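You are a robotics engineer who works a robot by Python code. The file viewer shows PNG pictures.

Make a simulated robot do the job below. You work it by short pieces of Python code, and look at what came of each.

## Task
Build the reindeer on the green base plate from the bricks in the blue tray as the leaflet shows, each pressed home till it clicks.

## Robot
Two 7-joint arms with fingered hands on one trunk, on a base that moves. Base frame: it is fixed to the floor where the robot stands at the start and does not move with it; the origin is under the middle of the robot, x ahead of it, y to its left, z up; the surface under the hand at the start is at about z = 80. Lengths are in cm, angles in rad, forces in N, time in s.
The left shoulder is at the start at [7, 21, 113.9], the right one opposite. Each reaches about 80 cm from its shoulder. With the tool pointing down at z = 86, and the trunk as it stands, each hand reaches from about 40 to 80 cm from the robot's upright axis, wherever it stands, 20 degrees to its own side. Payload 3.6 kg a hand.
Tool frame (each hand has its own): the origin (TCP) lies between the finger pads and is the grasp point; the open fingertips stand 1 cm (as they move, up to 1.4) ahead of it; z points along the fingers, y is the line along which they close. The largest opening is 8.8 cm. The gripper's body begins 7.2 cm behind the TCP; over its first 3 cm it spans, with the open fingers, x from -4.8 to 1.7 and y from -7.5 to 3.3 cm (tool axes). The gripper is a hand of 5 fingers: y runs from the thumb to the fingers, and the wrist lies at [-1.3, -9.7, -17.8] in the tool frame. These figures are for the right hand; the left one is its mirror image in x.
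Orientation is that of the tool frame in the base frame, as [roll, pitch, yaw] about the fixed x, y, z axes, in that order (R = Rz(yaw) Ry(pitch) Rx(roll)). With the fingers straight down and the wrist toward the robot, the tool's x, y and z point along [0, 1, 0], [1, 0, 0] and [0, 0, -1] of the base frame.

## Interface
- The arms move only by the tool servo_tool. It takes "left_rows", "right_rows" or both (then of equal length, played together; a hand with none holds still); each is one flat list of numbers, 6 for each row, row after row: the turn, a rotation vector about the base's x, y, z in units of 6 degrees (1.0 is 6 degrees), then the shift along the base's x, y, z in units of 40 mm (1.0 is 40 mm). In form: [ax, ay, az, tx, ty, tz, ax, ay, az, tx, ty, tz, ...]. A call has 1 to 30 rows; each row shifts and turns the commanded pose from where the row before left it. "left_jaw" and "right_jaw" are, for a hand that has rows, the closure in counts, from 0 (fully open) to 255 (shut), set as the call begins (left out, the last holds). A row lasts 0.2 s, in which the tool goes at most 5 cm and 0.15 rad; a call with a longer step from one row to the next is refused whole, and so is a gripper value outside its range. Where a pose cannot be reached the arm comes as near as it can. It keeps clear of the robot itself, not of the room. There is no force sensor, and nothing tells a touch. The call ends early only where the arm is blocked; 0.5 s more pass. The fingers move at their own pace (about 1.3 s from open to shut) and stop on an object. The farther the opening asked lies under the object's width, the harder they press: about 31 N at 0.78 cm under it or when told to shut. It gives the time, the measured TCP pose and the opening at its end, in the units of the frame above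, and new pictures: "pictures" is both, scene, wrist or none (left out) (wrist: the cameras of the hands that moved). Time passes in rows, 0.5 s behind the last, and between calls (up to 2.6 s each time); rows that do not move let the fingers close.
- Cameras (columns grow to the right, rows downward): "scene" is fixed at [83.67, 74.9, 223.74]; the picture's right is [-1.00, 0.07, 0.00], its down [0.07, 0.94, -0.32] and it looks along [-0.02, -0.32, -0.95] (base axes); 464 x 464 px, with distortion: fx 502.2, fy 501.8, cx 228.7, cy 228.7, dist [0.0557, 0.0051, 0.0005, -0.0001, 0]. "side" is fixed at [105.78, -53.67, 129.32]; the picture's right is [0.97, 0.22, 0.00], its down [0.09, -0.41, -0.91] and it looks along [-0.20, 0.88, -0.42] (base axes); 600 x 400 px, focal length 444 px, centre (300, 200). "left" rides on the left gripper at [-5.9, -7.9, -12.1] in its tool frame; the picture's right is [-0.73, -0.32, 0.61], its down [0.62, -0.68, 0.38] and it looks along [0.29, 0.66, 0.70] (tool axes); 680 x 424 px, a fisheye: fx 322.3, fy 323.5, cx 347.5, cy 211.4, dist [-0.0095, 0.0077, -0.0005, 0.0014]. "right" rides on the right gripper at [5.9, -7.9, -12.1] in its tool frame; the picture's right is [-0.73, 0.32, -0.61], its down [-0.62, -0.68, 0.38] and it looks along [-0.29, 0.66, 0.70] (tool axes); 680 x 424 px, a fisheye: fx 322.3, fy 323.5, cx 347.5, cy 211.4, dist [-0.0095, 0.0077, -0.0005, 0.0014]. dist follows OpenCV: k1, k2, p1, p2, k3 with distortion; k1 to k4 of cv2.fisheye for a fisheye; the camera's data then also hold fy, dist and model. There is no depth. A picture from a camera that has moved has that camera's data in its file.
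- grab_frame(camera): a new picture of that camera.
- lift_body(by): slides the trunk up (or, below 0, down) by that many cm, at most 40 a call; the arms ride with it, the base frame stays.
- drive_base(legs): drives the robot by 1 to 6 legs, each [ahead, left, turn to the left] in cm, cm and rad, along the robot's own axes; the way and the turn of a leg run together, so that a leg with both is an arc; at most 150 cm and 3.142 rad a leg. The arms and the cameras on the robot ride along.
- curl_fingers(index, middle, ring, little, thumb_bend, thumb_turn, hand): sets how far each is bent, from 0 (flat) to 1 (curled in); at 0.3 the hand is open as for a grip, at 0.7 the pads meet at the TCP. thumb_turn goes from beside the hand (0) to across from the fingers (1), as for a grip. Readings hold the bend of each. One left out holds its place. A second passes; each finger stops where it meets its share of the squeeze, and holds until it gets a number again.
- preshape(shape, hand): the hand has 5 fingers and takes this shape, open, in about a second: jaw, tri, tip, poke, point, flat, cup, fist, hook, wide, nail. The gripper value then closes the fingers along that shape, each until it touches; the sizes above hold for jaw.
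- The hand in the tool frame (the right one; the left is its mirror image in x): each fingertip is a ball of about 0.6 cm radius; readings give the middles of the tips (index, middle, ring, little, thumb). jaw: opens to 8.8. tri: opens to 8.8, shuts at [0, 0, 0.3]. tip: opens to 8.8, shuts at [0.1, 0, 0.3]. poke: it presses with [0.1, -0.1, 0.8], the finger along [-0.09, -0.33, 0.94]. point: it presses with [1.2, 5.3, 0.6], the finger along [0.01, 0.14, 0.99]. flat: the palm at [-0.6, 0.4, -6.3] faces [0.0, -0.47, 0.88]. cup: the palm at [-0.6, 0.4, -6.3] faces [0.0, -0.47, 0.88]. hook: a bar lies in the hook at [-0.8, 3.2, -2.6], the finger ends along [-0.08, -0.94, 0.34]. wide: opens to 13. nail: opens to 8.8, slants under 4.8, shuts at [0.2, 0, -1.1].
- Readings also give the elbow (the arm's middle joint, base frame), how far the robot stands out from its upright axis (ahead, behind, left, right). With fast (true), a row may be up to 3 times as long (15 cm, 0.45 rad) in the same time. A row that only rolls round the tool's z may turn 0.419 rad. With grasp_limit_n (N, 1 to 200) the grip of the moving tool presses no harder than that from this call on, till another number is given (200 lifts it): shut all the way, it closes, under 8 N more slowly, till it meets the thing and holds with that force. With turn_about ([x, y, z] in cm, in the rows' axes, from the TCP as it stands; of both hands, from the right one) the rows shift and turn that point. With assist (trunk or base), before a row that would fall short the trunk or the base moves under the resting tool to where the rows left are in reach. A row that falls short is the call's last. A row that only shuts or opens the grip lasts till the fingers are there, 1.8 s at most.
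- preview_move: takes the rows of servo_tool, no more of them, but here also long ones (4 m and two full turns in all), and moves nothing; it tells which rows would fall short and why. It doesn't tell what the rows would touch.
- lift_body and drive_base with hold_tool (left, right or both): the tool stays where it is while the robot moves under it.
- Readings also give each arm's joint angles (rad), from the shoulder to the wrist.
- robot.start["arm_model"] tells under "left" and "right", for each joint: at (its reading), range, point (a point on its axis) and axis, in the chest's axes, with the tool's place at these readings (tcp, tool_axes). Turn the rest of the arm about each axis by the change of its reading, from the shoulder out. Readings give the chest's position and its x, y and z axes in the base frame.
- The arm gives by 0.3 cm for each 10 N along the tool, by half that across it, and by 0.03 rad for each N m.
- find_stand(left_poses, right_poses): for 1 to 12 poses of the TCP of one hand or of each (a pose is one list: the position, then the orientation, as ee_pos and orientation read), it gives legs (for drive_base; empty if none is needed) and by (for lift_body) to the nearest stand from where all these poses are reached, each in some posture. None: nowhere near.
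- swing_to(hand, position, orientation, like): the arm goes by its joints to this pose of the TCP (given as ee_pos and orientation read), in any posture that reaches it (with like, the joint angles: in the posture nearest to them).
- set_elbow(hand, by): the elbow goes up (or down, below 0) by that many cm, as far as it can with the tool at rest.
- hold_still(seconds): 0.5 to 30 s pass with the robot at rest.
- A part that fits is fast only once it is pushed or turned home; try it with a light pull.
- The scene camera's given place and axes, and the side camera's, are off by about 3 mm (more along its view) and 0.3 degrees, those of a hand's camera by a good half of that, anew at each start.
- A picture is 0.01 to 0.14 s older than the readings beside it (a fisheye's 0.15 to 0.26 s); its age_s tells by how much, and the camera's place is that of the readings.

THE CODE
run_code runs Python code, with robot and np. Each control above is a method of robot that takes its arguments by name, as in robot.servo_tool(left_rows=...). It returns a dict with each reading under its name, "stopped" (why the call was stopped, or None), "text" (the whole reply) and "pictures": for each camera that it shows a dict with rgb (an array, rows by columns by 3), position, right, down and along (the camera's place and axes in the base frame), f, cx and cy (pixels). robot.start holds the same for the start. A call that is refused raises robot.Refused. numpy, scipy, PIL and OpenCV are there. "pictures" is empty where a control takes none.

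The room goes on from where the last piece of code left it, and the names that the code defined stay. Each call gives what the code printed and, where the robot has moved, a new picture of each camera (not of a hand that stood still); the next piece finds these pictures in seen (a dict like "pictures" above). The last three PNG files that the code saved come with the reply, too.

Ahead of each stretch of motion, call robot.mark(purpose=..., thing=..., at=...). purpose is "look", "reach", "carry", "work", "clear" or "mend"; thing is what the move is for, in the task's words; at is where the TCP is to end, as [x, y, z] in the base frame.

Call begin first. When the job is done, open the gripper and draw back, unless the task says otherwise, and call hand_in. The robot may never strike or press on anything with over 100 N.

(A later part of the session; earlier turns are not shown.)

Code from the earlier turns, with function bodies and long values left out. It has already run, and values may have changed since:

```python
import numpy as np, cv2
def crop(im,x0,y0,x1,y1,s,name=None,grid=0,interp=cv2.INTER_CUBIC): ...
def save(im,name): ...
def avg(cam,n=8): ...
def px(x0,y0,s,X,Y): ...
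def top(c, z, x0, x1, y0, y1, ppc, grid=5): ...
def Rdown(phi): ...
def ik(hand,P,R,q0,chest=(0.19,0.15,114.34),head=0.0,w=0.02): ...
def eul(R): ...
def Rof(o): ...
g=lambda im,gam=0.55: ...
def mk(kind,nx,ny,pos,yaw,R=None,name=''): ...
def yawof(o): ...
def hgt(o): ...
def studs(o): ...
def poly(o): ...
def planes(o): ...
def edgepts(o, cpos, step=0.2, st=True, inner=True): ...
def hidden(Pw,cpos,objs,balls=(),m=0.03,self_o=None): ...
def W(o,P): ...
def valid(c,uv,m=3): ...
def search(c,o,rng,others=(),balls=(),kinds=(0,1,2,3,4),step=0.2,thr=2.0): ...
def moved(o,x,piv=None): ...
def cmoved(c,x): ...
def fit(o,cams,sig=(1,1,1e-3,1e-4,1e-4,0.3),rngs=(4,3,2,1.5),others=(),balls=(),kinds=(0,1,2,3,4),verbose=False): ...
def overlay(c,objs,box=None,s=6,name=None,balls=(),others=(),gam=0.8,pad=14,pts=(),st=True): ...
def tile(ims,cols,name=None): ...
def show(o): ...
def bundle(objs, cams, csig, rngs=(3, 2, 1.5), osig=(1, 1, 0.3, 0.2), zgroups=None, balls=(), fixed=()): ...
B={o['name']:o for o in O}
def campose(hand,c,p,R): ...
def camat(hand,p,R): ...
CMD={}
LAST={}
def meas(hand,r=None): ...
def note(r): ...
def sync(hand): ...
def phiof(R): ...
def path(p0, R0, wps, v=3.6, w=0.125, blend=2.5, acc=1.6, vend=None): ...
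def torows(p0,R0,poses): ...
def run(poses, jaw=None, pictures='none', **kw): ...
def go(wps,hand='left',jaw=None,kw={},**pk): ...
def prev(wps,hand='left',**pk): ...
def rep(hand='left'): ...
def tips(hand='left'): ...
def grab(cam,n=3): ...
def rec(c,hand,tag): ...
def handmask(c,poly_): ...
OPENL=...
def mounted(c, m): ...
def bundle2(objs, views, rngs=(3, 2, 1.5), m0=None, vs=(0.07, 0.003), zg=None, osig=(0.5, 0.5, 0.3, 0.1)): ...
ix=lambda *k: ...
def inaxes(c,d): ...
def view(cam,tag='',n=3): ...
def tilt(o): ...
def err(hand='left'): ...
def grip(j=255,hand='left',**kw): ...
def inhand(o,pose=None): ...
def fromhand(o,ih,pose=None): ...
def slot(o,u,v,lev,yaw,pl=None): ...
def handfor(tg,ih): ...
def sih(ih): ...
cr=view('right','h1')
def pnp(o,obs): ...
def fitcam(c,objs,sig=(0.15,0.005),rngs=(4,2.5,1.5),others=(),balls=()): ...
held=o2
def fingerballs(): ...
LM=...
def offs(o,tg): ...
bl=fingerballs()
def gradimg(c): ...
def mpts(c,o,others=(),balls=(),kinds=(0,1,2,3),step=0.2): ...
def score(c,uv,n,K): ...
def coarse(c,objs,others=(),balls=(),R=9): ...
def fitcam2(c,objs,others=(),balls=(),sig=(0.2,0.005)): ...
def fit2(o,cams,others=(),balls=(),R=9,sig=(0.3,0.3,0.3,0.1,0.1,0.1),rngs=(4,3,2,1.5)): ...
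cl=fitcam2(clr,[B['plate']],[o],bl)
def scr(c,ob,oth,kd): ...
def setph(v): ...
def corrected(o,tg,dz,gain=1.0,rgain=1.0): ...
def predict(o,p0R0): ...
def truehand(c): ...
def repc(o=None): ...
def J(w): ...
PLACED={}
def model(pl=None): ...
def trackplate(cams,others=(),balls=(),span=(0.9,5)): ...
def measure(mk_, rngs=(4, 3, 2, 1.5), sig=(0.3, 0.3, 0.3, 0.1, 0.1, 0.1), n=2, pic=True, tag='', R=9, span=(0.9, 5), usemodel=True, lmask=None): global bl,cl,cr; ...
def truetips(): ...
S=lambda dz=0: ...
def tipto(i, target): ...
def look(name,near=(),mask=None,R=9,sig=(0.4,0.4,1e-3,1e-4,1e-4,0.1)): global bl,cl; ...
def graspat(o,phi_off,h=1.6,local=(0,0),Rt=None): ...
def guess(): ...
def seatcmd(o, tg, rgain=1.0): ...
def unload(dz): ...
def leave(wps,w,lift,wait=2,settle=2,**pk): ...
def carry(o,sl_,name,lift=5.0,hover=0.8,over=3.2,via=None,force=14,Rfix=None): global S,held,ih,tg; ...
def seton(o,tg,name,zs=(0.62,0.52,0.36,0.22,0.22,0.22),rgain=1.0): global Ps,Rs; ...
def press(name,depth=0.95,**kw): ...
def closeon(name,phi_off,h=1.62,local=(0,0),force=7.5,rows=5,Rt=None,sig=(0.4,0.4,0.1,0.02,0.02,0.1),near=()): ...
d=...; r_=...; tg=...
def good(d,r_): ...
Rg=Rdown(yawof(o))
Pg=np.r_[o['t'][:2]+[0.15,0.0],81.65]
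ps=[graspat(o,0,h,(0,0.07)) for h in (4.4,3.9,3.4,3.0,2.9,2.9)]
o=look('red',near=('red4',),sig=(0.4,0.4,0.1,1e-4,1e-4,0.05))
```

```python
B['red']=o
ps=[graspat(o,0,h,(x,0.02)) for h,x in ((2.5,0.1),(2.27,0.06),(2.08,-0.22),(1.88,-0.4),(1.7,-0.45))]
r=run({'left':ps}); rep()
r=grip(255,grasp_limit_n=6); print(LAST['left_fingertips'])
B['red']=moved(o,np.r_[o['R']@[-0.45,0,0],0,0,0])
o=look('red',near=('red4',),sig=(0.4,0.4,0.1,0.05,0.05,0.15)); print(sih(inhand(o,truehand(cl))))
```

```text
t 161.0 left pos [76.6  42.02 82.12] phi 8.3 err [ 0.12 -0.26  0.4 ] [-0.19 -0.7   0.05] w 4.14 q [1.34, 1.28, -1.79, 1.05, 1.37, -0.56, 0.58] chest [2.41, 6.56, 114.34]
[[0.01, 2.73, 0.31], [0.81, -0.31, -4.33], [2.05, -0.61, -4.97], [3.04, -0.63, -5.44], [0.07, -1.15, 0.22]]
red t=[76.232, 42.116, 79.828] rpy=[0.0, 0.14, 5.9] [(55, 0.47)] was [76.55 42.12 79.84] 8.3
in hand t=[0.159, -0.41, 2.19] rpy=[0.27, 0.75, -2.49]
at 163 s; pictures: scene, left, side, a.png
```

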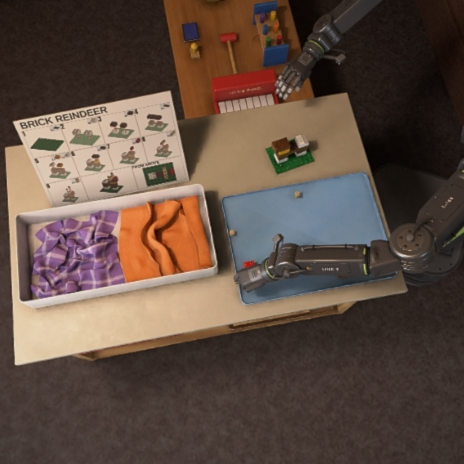

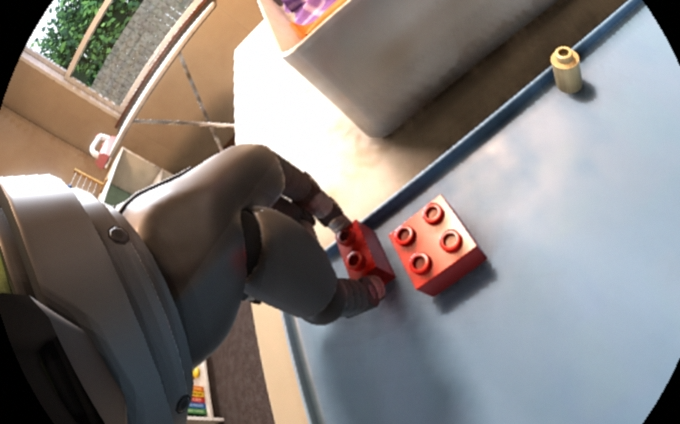

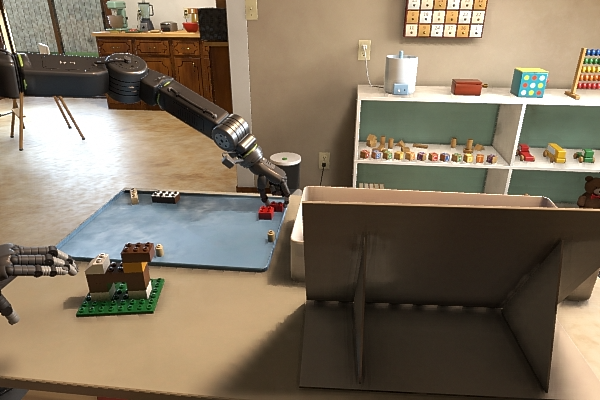

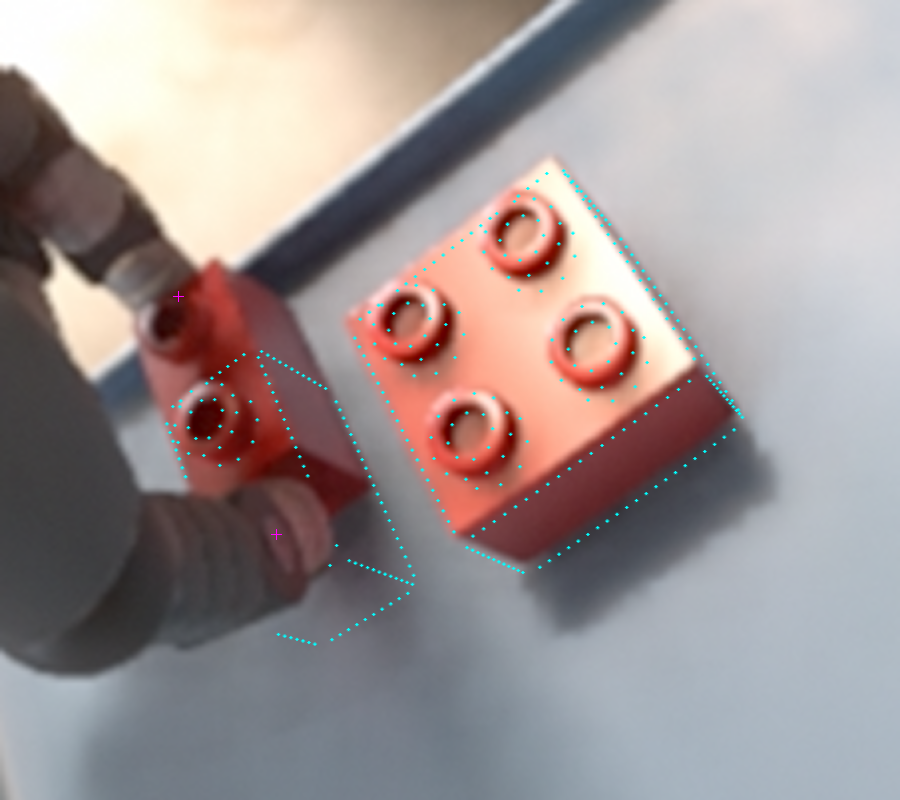

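```python
p,R=truehand(cl); x=dict(B['red']); x['t']=p+R@[0.1,0.8,2.2]; x['t'][2]=79.9
x=fit2(x,[cl],[B['red4']],bl,6,(0.4,0.4,0.1,0.05,0.05,0.15)); print(show(x),sih(inhand(x,(p,R))),p-CMD['left'][0]); print(((truetips()-x['t'])@x['R']).round(2)[[0,4]])
a=overlay(cl,[x],box=(300,180,420,320),s=6,balls=bl,pts=truetips()[[0,4]],gam=0.6); tile([a,crop(g(cl['rgb'],0.6),300,180,420,320,6)],2,'a.png')
s_=view('side'); overlay(s_,[x],box=(245,170,305,230),s=12,name='b.png',pts=truetips()[[0,4]],gam=0.6,st=False)
```

```text
red t=[77.74, 42.236, 79.934] rpy=[0.31, 0.56, 6.49] [(80, 0.19)] in hand t=[0.057, 1.099, 2.099] rpy=[0.58, 1.16, -1.89] [ 0.15460917 -0.25361306  0.29984183]
[[ 1.59  0.03  1.82]
 [-2.29 -0.04  1.83]]
at 163 s; pictures: a.png, b.png
```

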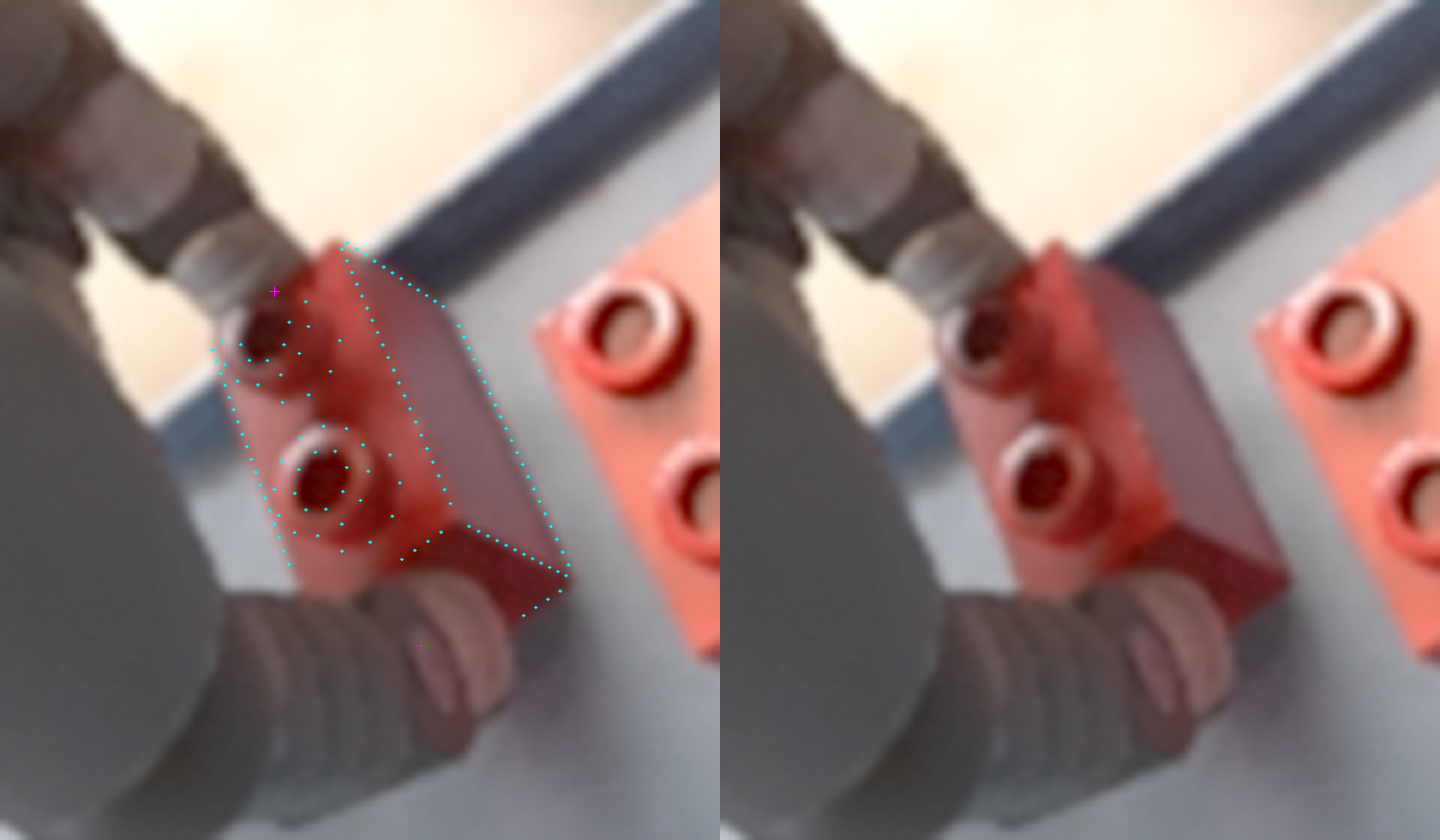

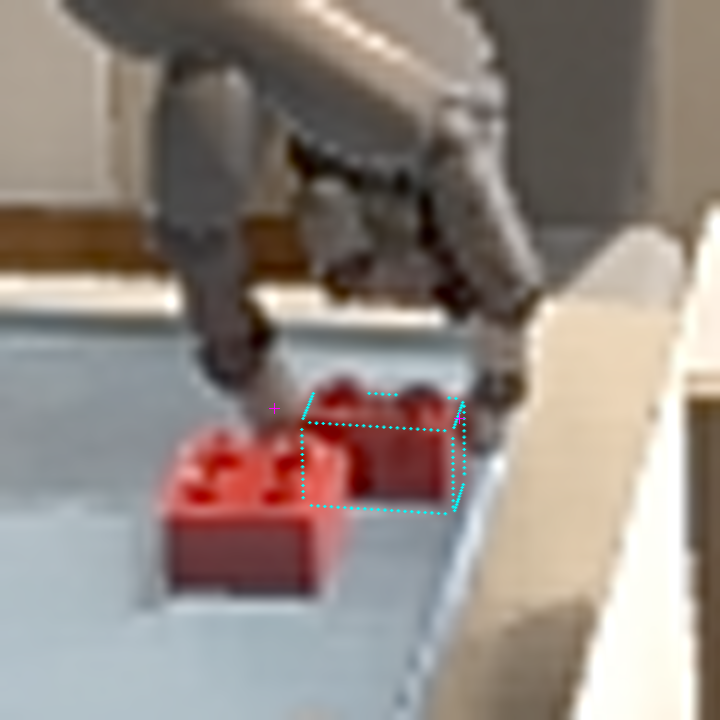

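```python
B['red']=x; ih=inhand(x,(p,R)); held=x
P,R0=CMD['left']; ax=x['R'][:,0]
robot.mark(purpose='carry',thing='red 1x2 brick',at=[65.6,3.9,92.0])
r=run({'left':[(P+[0,0,0.45],R0),(P+[0,0,0.8]-0.3*ax,R0),(P+[0,0,1.0]-0.9*ax,R0),(P+[0,0,1.0]-1.2*ax,R0)]+[(P+[0,0,1.0]-1.2*ax,R0)]*2}); rep(); print(LAST['left_fingertips'])
cl=view('left','red',2); bl=fingerballs(); cl['mask']=LM; p,R=truehand(cl); T=np.array(LAST['left_fingertips'])
x=fromhand(held,(np.array([0.05,(T[0,1]+T[4,1])/2+0.2,2.0]),ih[1]),(p,R))
x=fit2(x,[cl],[B['red4']],bl,9,(0.4,0.4,0.2,0.1,0.1,0.15)); print(show(x),sih(inhand(x,(p,R)))); print(((truetips()-x['t'])@x['R']).round(2)[[0,4]])
a=overlay(cl,[x],box=(300,180,420,320),s=6,balls=bl,pts=truetips()[[0,4]],gam=0.6); tile([a,crop(g(cl['rgb'],0.6),300,180,420,320,6)],2,'a.png')
s_=view('side'); overlay(s_,[x,B['red4']],box=(240,165,300,225),s=12,name='b.png',pts=truetips()[[0,4]],gam=0.6,st=False)
```

```text
t 164.3 left pos [75.24 41.92 82.68] phi 8.4 err [-0.05 -0.22 -0.05] [-0.08  0.14  0.16] w 2.92 q [1.37, 1.34, -1.79, 1.16, 1.29, -0.6, 0.66] chest [2.61, 6.71, 114.26]
[[-0.07, 2.66, 0.28], [0.7, -0.28, -4.94], [2.14, -0.48, -5.5], [3.07, -0.53, -5.98], [0.07, -1.28, 0.16]]
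red t=[76.077, 42.1, 80.617] rpy=[0.82, 1.68, 6.44] [(79, 0.13)] in hand t=[0.063, 0.899, 2.061] rpy=[0.91, 1.53, -1.97]
[[ 1.72 -0.04  1.83]
 [-2.23 -0.04  1.84]]
at 164 s; pictures: scene, left, side, a.png, b.png
```

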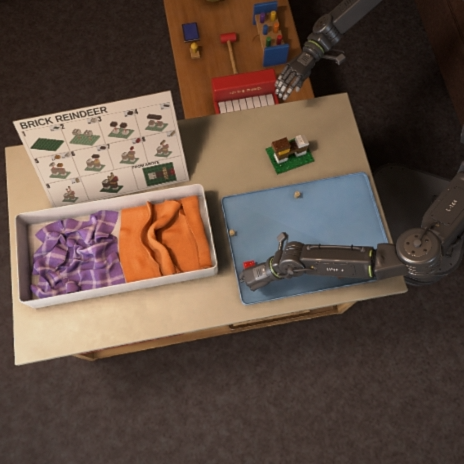

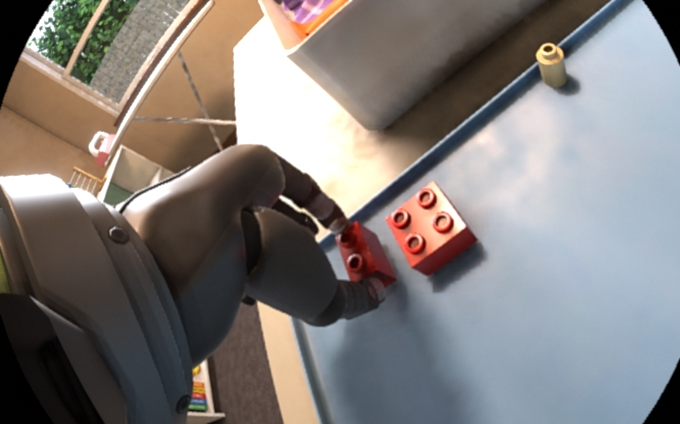

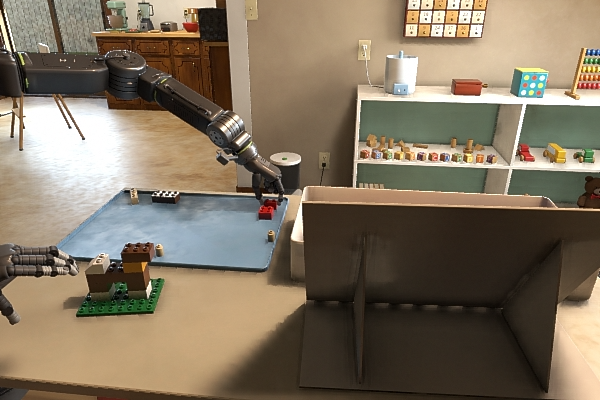

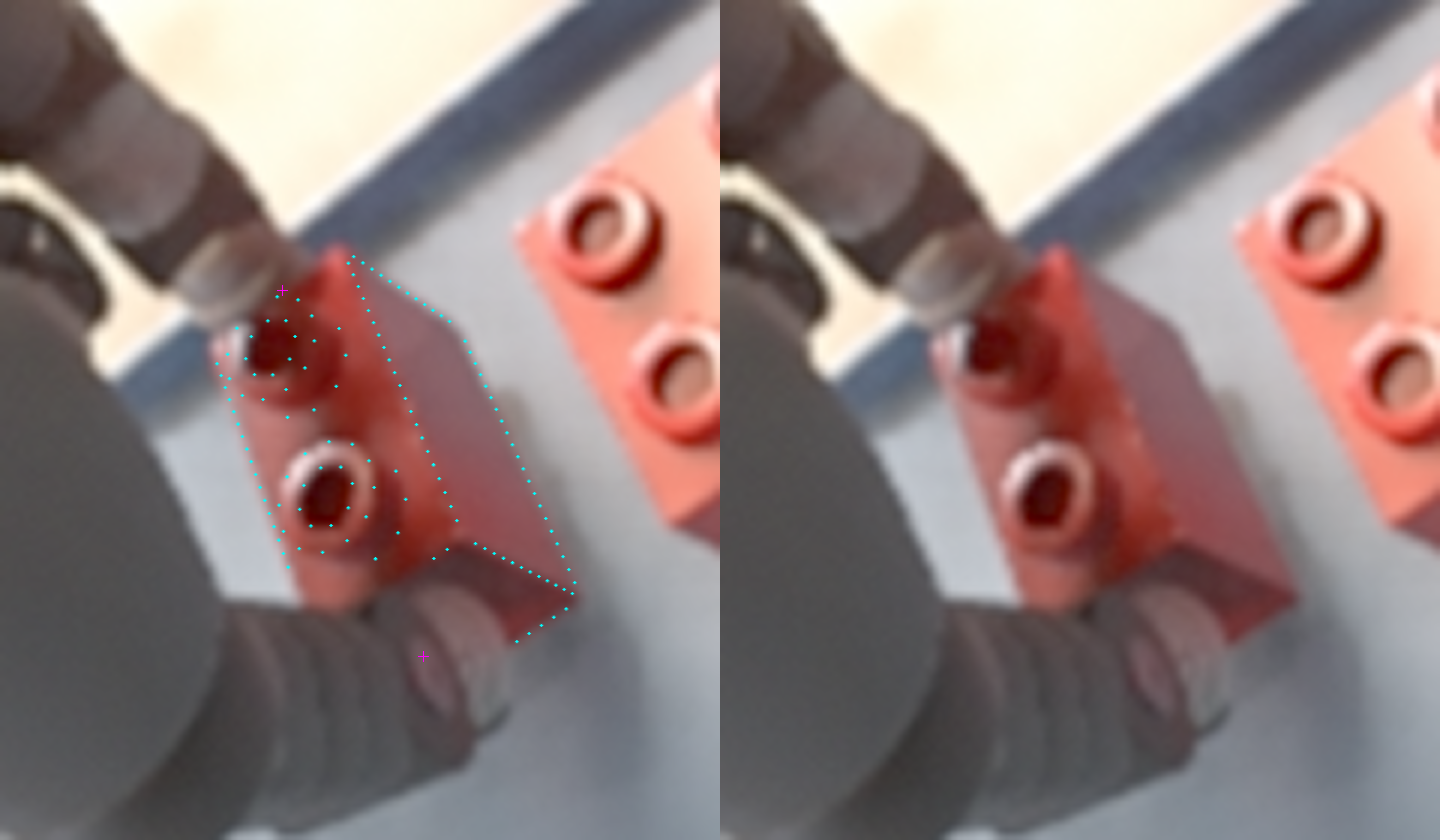

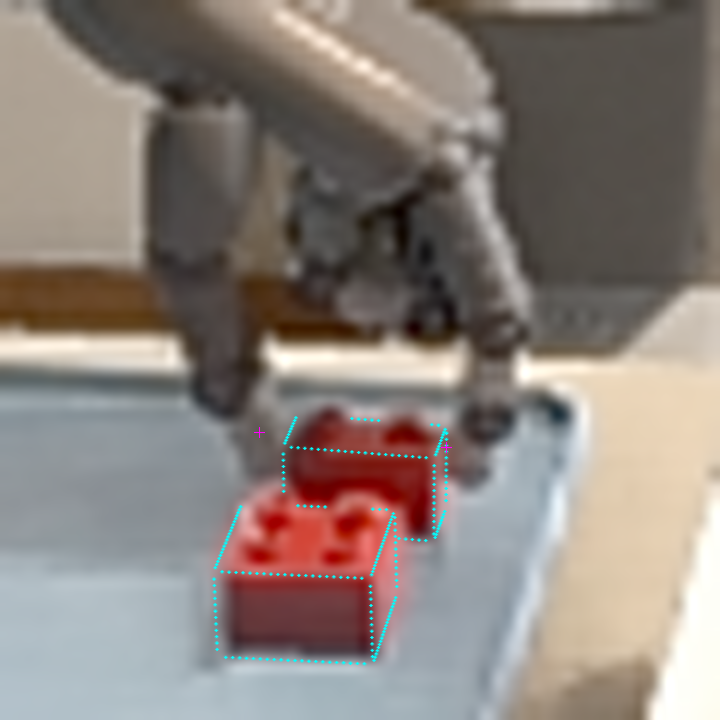

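```python
BIAS=np.array([-0.2,-0.2,-0.05])
carry(x,(5.6,0,5,-90),'red 1x2 brick',lift=11.5,over=3.0,hover=0.85,force=6.5)
o=measure(guess,R=7); tg=S(); offs(o,tg); repc(o); print(((truetips()-o['t'])@o['R']).round(2)[[0,4]])
```

```text
t 168.8 left pos [65.22  4.68 92.96] phi -70.3 err [-0.17 -0.27  0.05] [-0.02  0.02  0.16] w 2.91 q [1.56, 1.02, -1.66, 1.57, 1.78, -0.83, -0.34] chest [2.47, 6.61, 114.23]
[[-0.07, 2.66, 0.28], [0.7, -0.28, -4.94], [2.19, -0.49, -5.46], [3.07, -0.46, -5.99], [-0.18, -1.28, 0.32]]
plate [60.18  1.94 79.73] 17.65 moved [-0.02 -0.23] 0.07
cams [-0.362 -0.286 -0.064 -0.005 -0.004  0.006] (1018, 0.39) 0.69 [-0.095 -0.037  0.035 -0.    -0.002 -0.002] (1188, 0.26) 0.61
off uvz [-0.199  0.148  1.066] rot [0.1  1.57 2.78] [(79, 0.24), (88, 0.31)]
hand by camera - cmd [-0.28 -0.4   0.01] [-0.36 -0.12  0.48] in hand t=[-0.086, 0.773, 1.909] rpy=[-0.59, 2.0, 0.41]
[[ 1.83 -0.01  1.69]
 [-2.11 -0.1   1.52]]
at 169 s; pictures: scene, left, side, a.png
```

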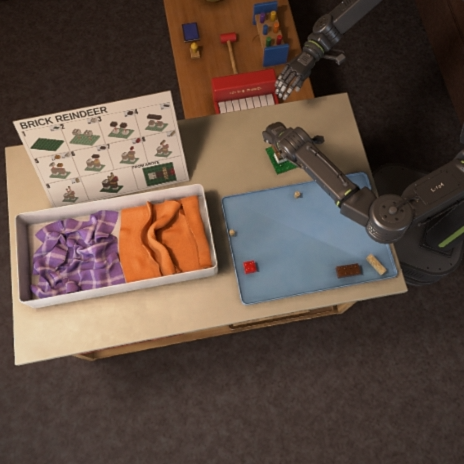

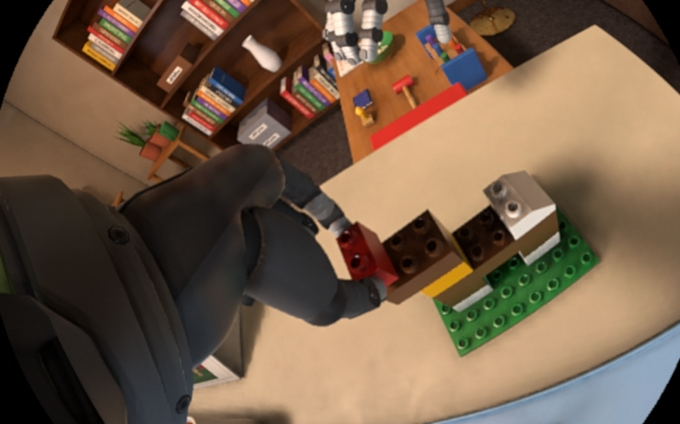

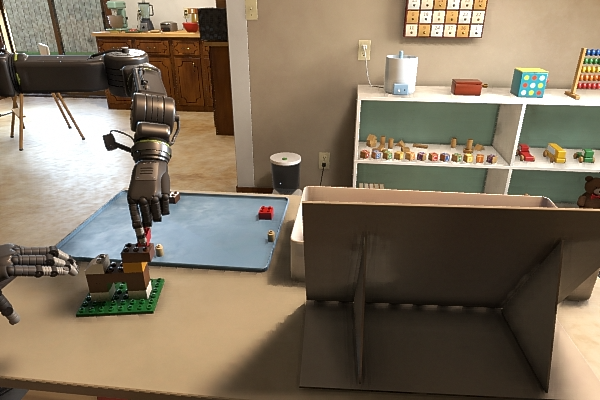

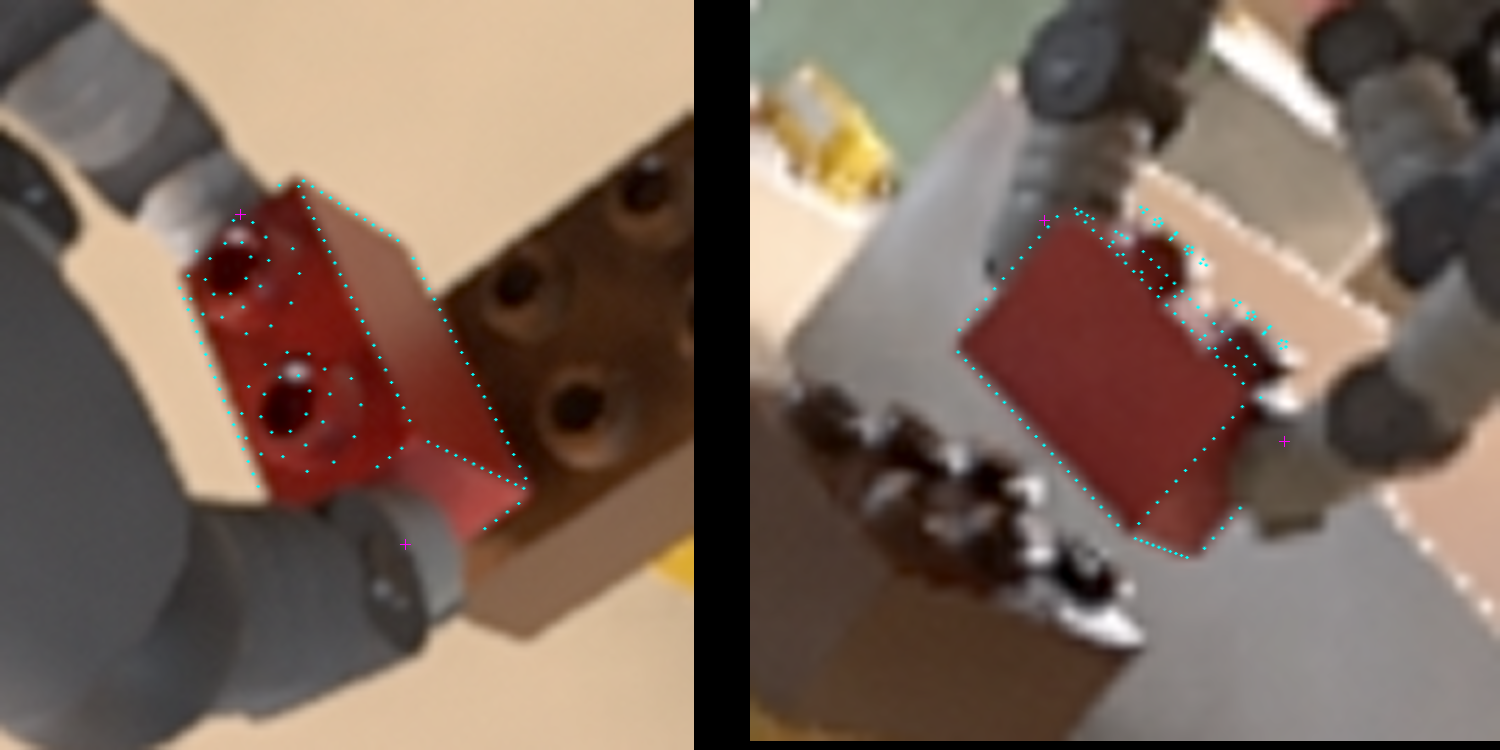

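```python
def refcheck(name,o):
    ms=model(); m=[a for a in ms if a['name']==name][0]
    x=fit(m,[cl,cr],sig=(0.1,0.1,0.1,0.005,0.005,0.01),rngs=(2,1.5),others=[o,B['plate']]+[a for a in ms if a is not m],balls=bl); print('ref',name,end=' '); return offs(x,m)
refcheck('b3',o)
seton(o,tg,'red 1x2 brick',zs=(0.8,0.65,0.5,0.36,0.26,0.26,0.26),rgain=0.9)
def heldguess():
    return fromhand(held,ihl,truehand(cl))
ihl=inhand(o,truehand(cl))
o=measure(lambda:S(0.36),R=2.5); tg=S(); d,r_=offs(o,tg); repc(o); refcheck('b3',o)
```

```text
ref b3 off uvz [ 0.021 -0.012 -0.001] rot [-0.05  0.09 -0.07] [(137, 0.23), (163, 0.33)]
t 170.3 left pos [65.65  4.71 92.31] phi -72.8 err [ 0.03 -0.15  0.2 ] [0.01 0.07 0.2 ] w 2.84 q [1.53, 1.01, -1.65, 1.55, 1.79, -0.82, -0.41] chest [2.44, 6.64, 114.24]
plate [60.18  1.93 79.73] 17.63 moved [-0.01 -0.  ] -0.02
cams [-0.328 -0.118 -0.035 -0.006 -0.004  0.006] (1042, 0.36) 0.7 [-0.094 -0.063  0.028  0.    -0.002 -0.001] (1177, 0.25) 0.61
off uvz [0.104 0.094 0.376] rot [-0.68  2.84 -2.34] [(81, 0.21), (85, 0.39)]
hand by camera - cmd [-0.25 -0.31  0.09] [-0.35 -0.2   0.46] in hand t=[-0.056, 0.755, 1.878] rpy=[-3.44, 1.24, -2.2]
ref b3 off uvz [ 0.025 -0.012 -0.001] rot [ 0.01  0.06 -0.15] [(138, 0.3), (142, 0.33)]
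at 170 s; pictures: scene, left, side, a.png
```

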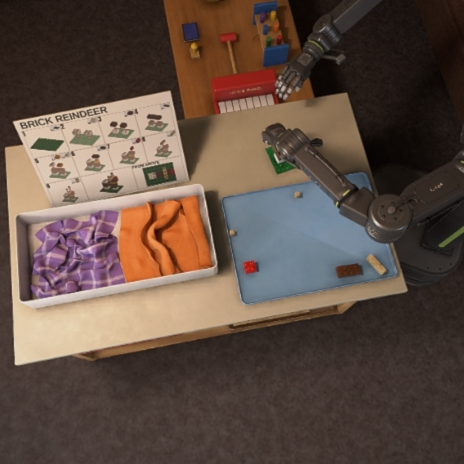

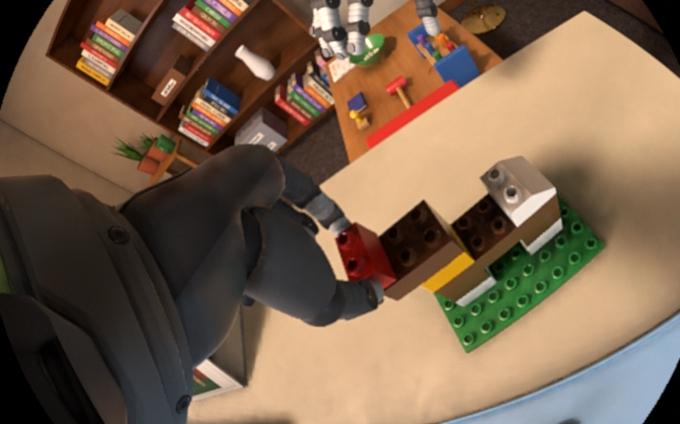

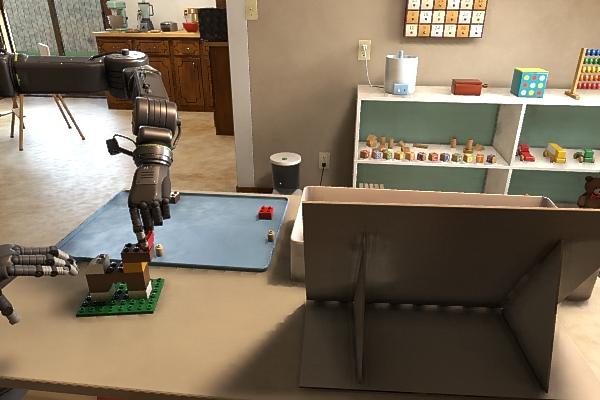

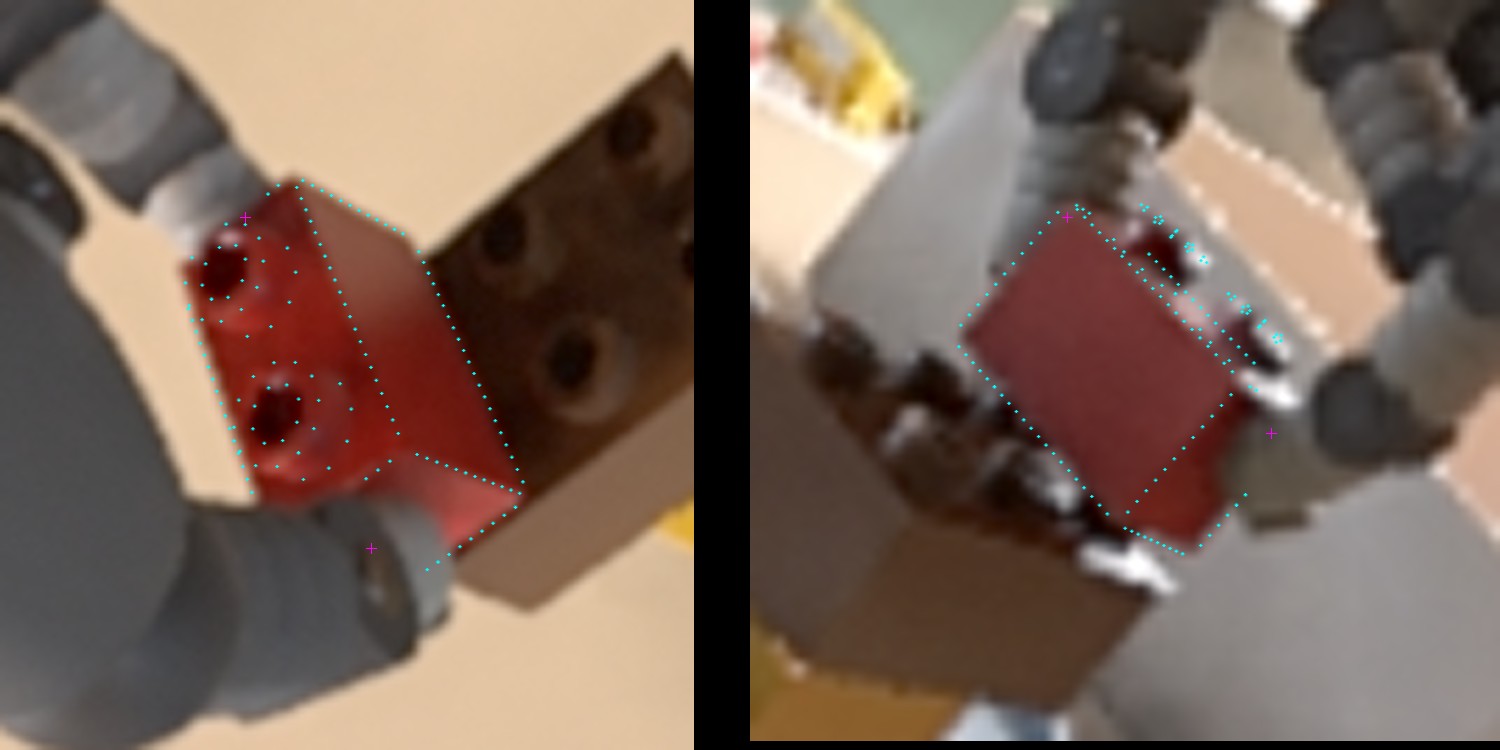

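```python
print(LAST['left_fingertips'])
tg2=moved(tg,np.r_[B['plate']['R']@[0.02,-0.01,0],0,0,0])
P,R=CMD['left']; Ps,Rs=seatcmd(o,tg2,0.8); print(Ps,P)
r=run({'left':[(P+[0,0,0.25],R),(Ps+[0,0,0.52],Rs),(Ps+[0,0,0.45],Rs)]+[(Ps+[0,0,0.24],Rs)]*3}); rep(); print(LAST['left_fingertips'])
o=measure(lambda:S(0.36),R=2.5); tg=S(); d,r_=offs(o,tg); repc(o)
```

```text
[[-0.03, 2.57, 0.27], [0.7, -0.28, -4.94], [2.19, -0.49, -5.46], [3.07, -0.46, -5.99], [0.12, -1.22, 0.17]]
[65.47770981  4.68975597 91.82807855] [65.6165924   4.86134635 92.1112287 ]
t 171.7 left pos [65.44  4.44 92.25] phi -71.3 err [-0.04 -0.25  0.18] [-0.37 -0.08 -0.19] w 2.86 q [1.55, 1.02, -1.67, 1.6, 1.7, -0.79, -0.32] chest [2.41, 6.64, 114.2]
[[-0.03, 2.57, 0.27], [0.7, -0.28, -4.94], [2.19, -0.49, -5.46], [3.07, -0.46, -5.99], [0.01, -1.26, 0.22]]
plate [60.23  1.91 79.73] 17.25 moved [ 0.05 -0.02] -0.38
cams [-0.389 -0.324 -0.039 -0.007 -0.004  0.006] (1040, 0.35) 0.69 [-0.102 -0.076  0.03   0.001 -0.002 -0.001] (1181, 0.26) 0.6
off uvz [-0.114 -0.001  0.351] rot [ 0.57 -3.05  1.9 ] [(84, 0.24), (73, 0.42)]
hand by camera - cmd [-0.3 -0.4  0.1] [-0.71 -0.33  0.07] in hand t=[-0.058, 0.738, 1.874] rpy=[0.26, 2.38, 0.13]
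at 172 s; pictures: scene, side, a.png
```

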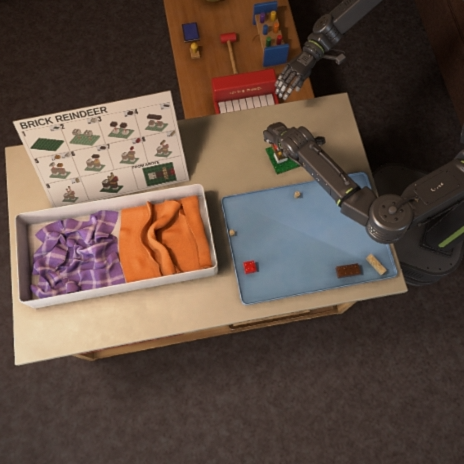

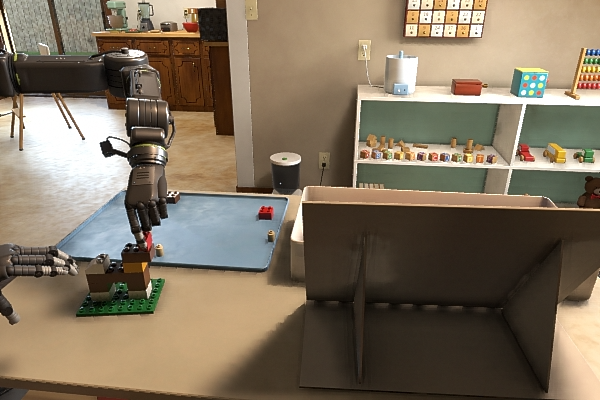

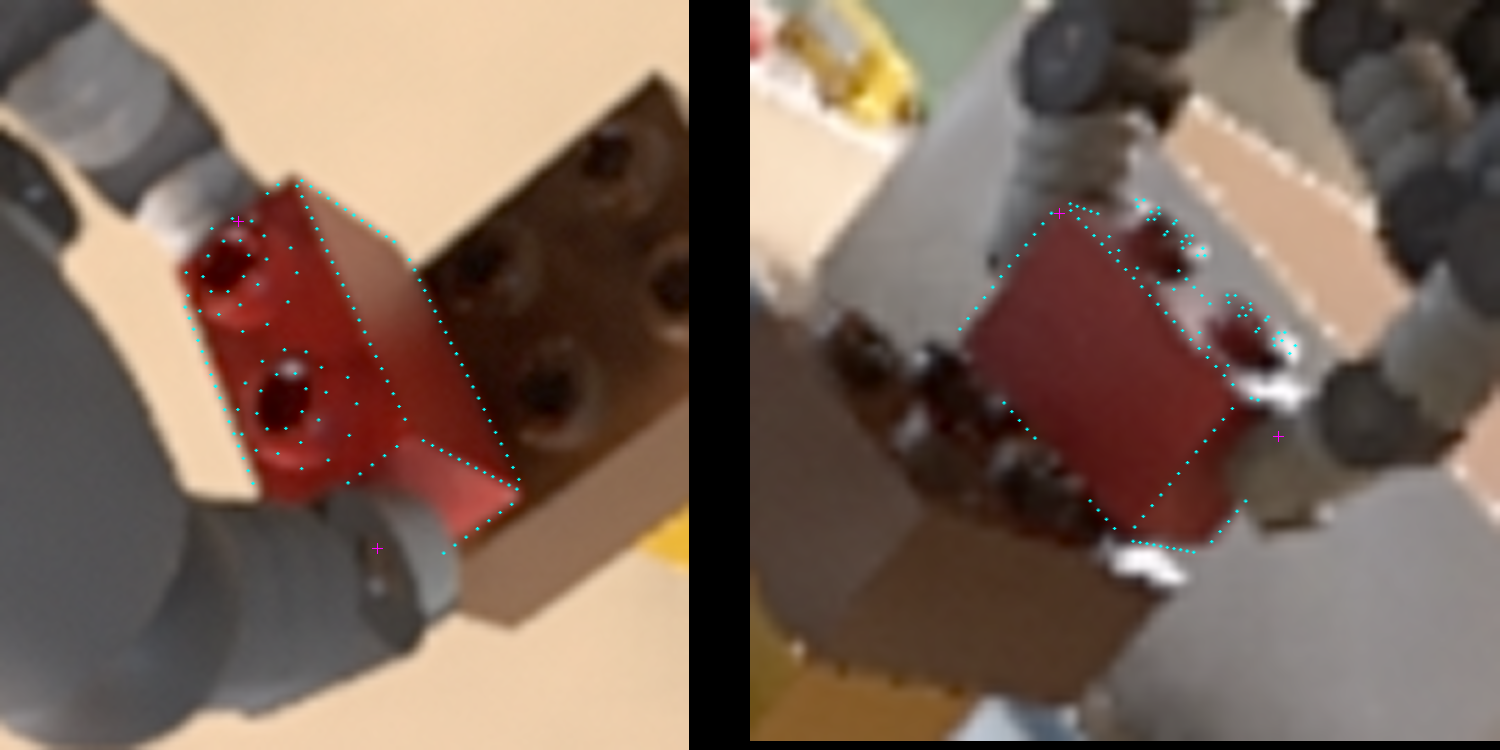

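```python
tg2=moved(tg,np.r_[B['plate']['R']@[0.02,-0.01,0],0,0,0])
P,R=CMD['left']; Ps,Rs=seatcmd(o,tg2,0.85); Ps[2]=91.83; print(Ps,P)
r=run({'left':[(P+[0,0,0.3],R)]+[(Ps+[0,0,0.58],Rs)]*4}); rep(); print(LAST['left_fingertips'])
o=measure(lambda:S(0.56),R=2.5); tg=S(); d,r_=offs(o,tg); repc(o); refcheck('b3',o)
```

```text
[65.70552733  4.76770805 91.83      ] [65.47770981  4.68975597 92.06807855]
t 172.8 left pos [65.68  4.56 92.42] phi -72.3 err [-0.03 -0.21  0.01] [-0.1   0.17  0.4 ] w 2.83 q [1.53, 1.01, -1.64, 1.55, 1.8, -0.83, -0.4] chest [2.52, 6.51, 114.19]
[[-0.03, 2.57, 0.27], [0.7, -0.28, -4.94], [2.19, -0.49, -5.46], [3.07, -0.46, -5.99], [0.02, -1.32, 0.24]]
plate [60.22  1.95 79.73] 17.28 moved [-0.01  0.03] 0.02
cams [-0.353 -0.228 -0.055 -0.005 -0.003  0.006] (1016, 0.36) 0.69 [-0.07  -0.044  0.011  0.001 -0.001 -0.001] (1182, 0.25) 0.61
off uvz [0.096 0.045 0.491] rot [-1.25  1.14  0.64] [(82, 0.26), (83, 0.49)]
hand by camera - cmd [-0.26 -0.25 -0.01] [-0.49 -0.16  0.64] in hand t=[-0.074, 0.782, 1.969] rpy=[-1.27, 0.79, -0.01]
ref b3 off uvz [ 0.025 -0.011  0.   ] rot [-0.01  0.02 -0.12] [(141, 0.27), (144, 0.3)]
at 173 s; pictures: scene, side, a.png
```

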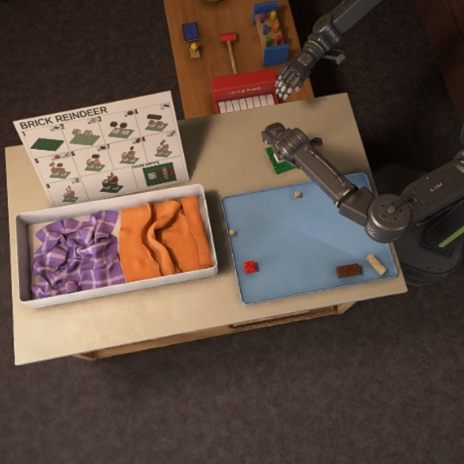

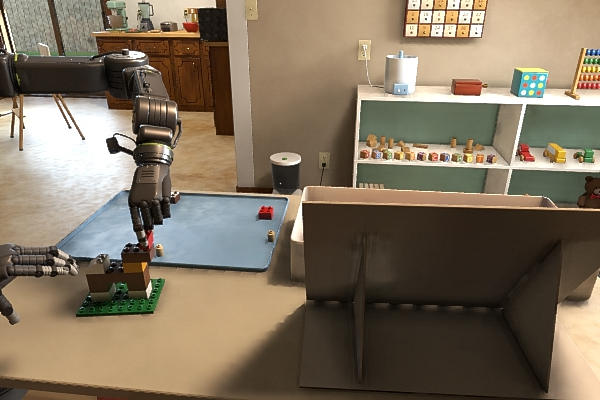

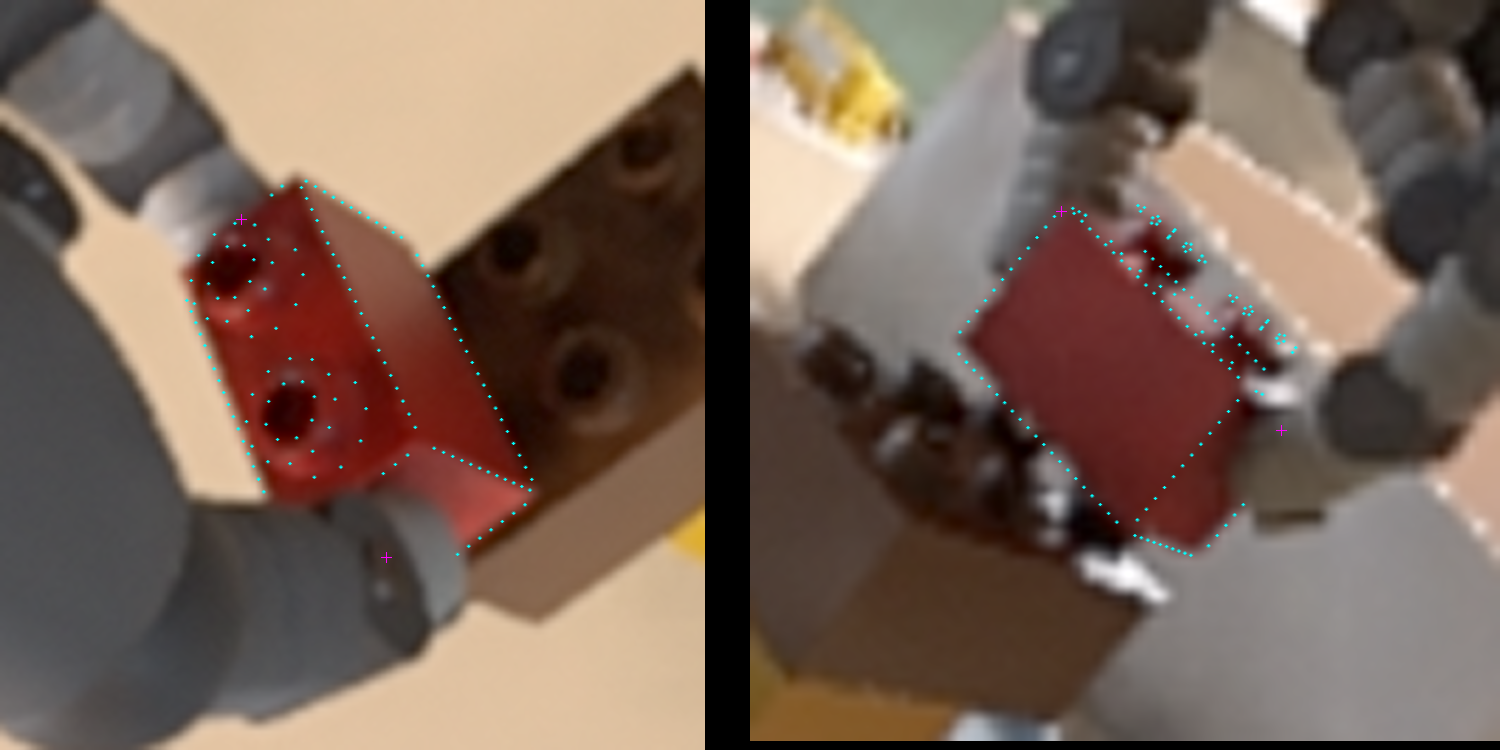

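```python
def refit(o,kr=(0,3),kl=(0,2,3),sig=(0.3,0.3,0.3,0.05,0.05,0.05),rngs=(2.5,2,1.5)):
    a=dict(cl); b=dict(cr); a['kinds']=kl; b['kinds']=kr
    return fit(o,[a,b],sig=sig,rngs=rngs,others=[B['plate']]+model(),balls=bl)
x=refit(o); d,r_=offs(x,tg); x2=refit(o,kl=(0,3)); offs(x2,tg)
dd=B['plate']['R']@np.r_[(d[:2]-[0.025,-0.011]),0]; print(dd)
Ps=Ps-dd
r=run({'left':[(Ps+[0,0,z],Rs) for z in (0.56,0.52,0.38,0.26,0.26,0.26)]}); rep(); print(LAST['left_fingertips'])
o=measure(lambda:S(0.34),R=2.0); tg=S(); offs(o,tg); o=refit(o); d,r_=offs(o,tg); repc(o)
```

```text
off uvz [0.095 0.047 0.493] rot [-1.28  1.14  0.66] [(82, 0.26), (69, 0.46)]
off uvz [0.093 0.053 0.5  ] rot [-0.85  1.14  0.72] [(68, 0.2), (68, 0.47)]
[ 0.04956899  0.07580707 -0.00000292]
t 174.1 left pos [65.66  4.49 92.26] phi -72.3 err [ 0.   -0.2   0.17] [-0.14  0.1   0.4 ] w 2.78 q [1.53, 1.01, -1.64, 1.54, 1.79, -0.82, -0.4] chest [2.49, 6.51, 114.2]
[[-0.02, 2.64, 0.33], [0.7, -0.28, -4.94], [2.19, -0.49, -5.46], [3.07, -0.46, -5.99], [0.08, -1.34, 0.25]]
plate [60.22  1.93 79.73] 17.3 moved [ 0.01 -0.01] 0.02
cams [-0.407 -0.21  -0.002 -0.006 -0.004  0.008] (1017, 0.36) 0.7 [-0.09  -0.067  0.047  0.    -0.002 -0.001] (1171, 0.25) 0.6
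off uvz [ 0.085 -0.045  0.355] rot [ 1.67  1.53 -1.51] [(84, 0.28), (86, 0.46)]
off uvz [ 0.085 -0.044  0.354] rot [ 1.83  1.58 -1.49] [(83, 0.25), (70, 0.43)]
hand by camera - cmd [-0.24 -0.34  0.09] [-0.52 -0.21  0.64] in hand t=[-0.011, 0.74, 1.888] rpy=[-1.84, 3.89, -2.17]
at 174 s; pictures: scene, side, a.png
```

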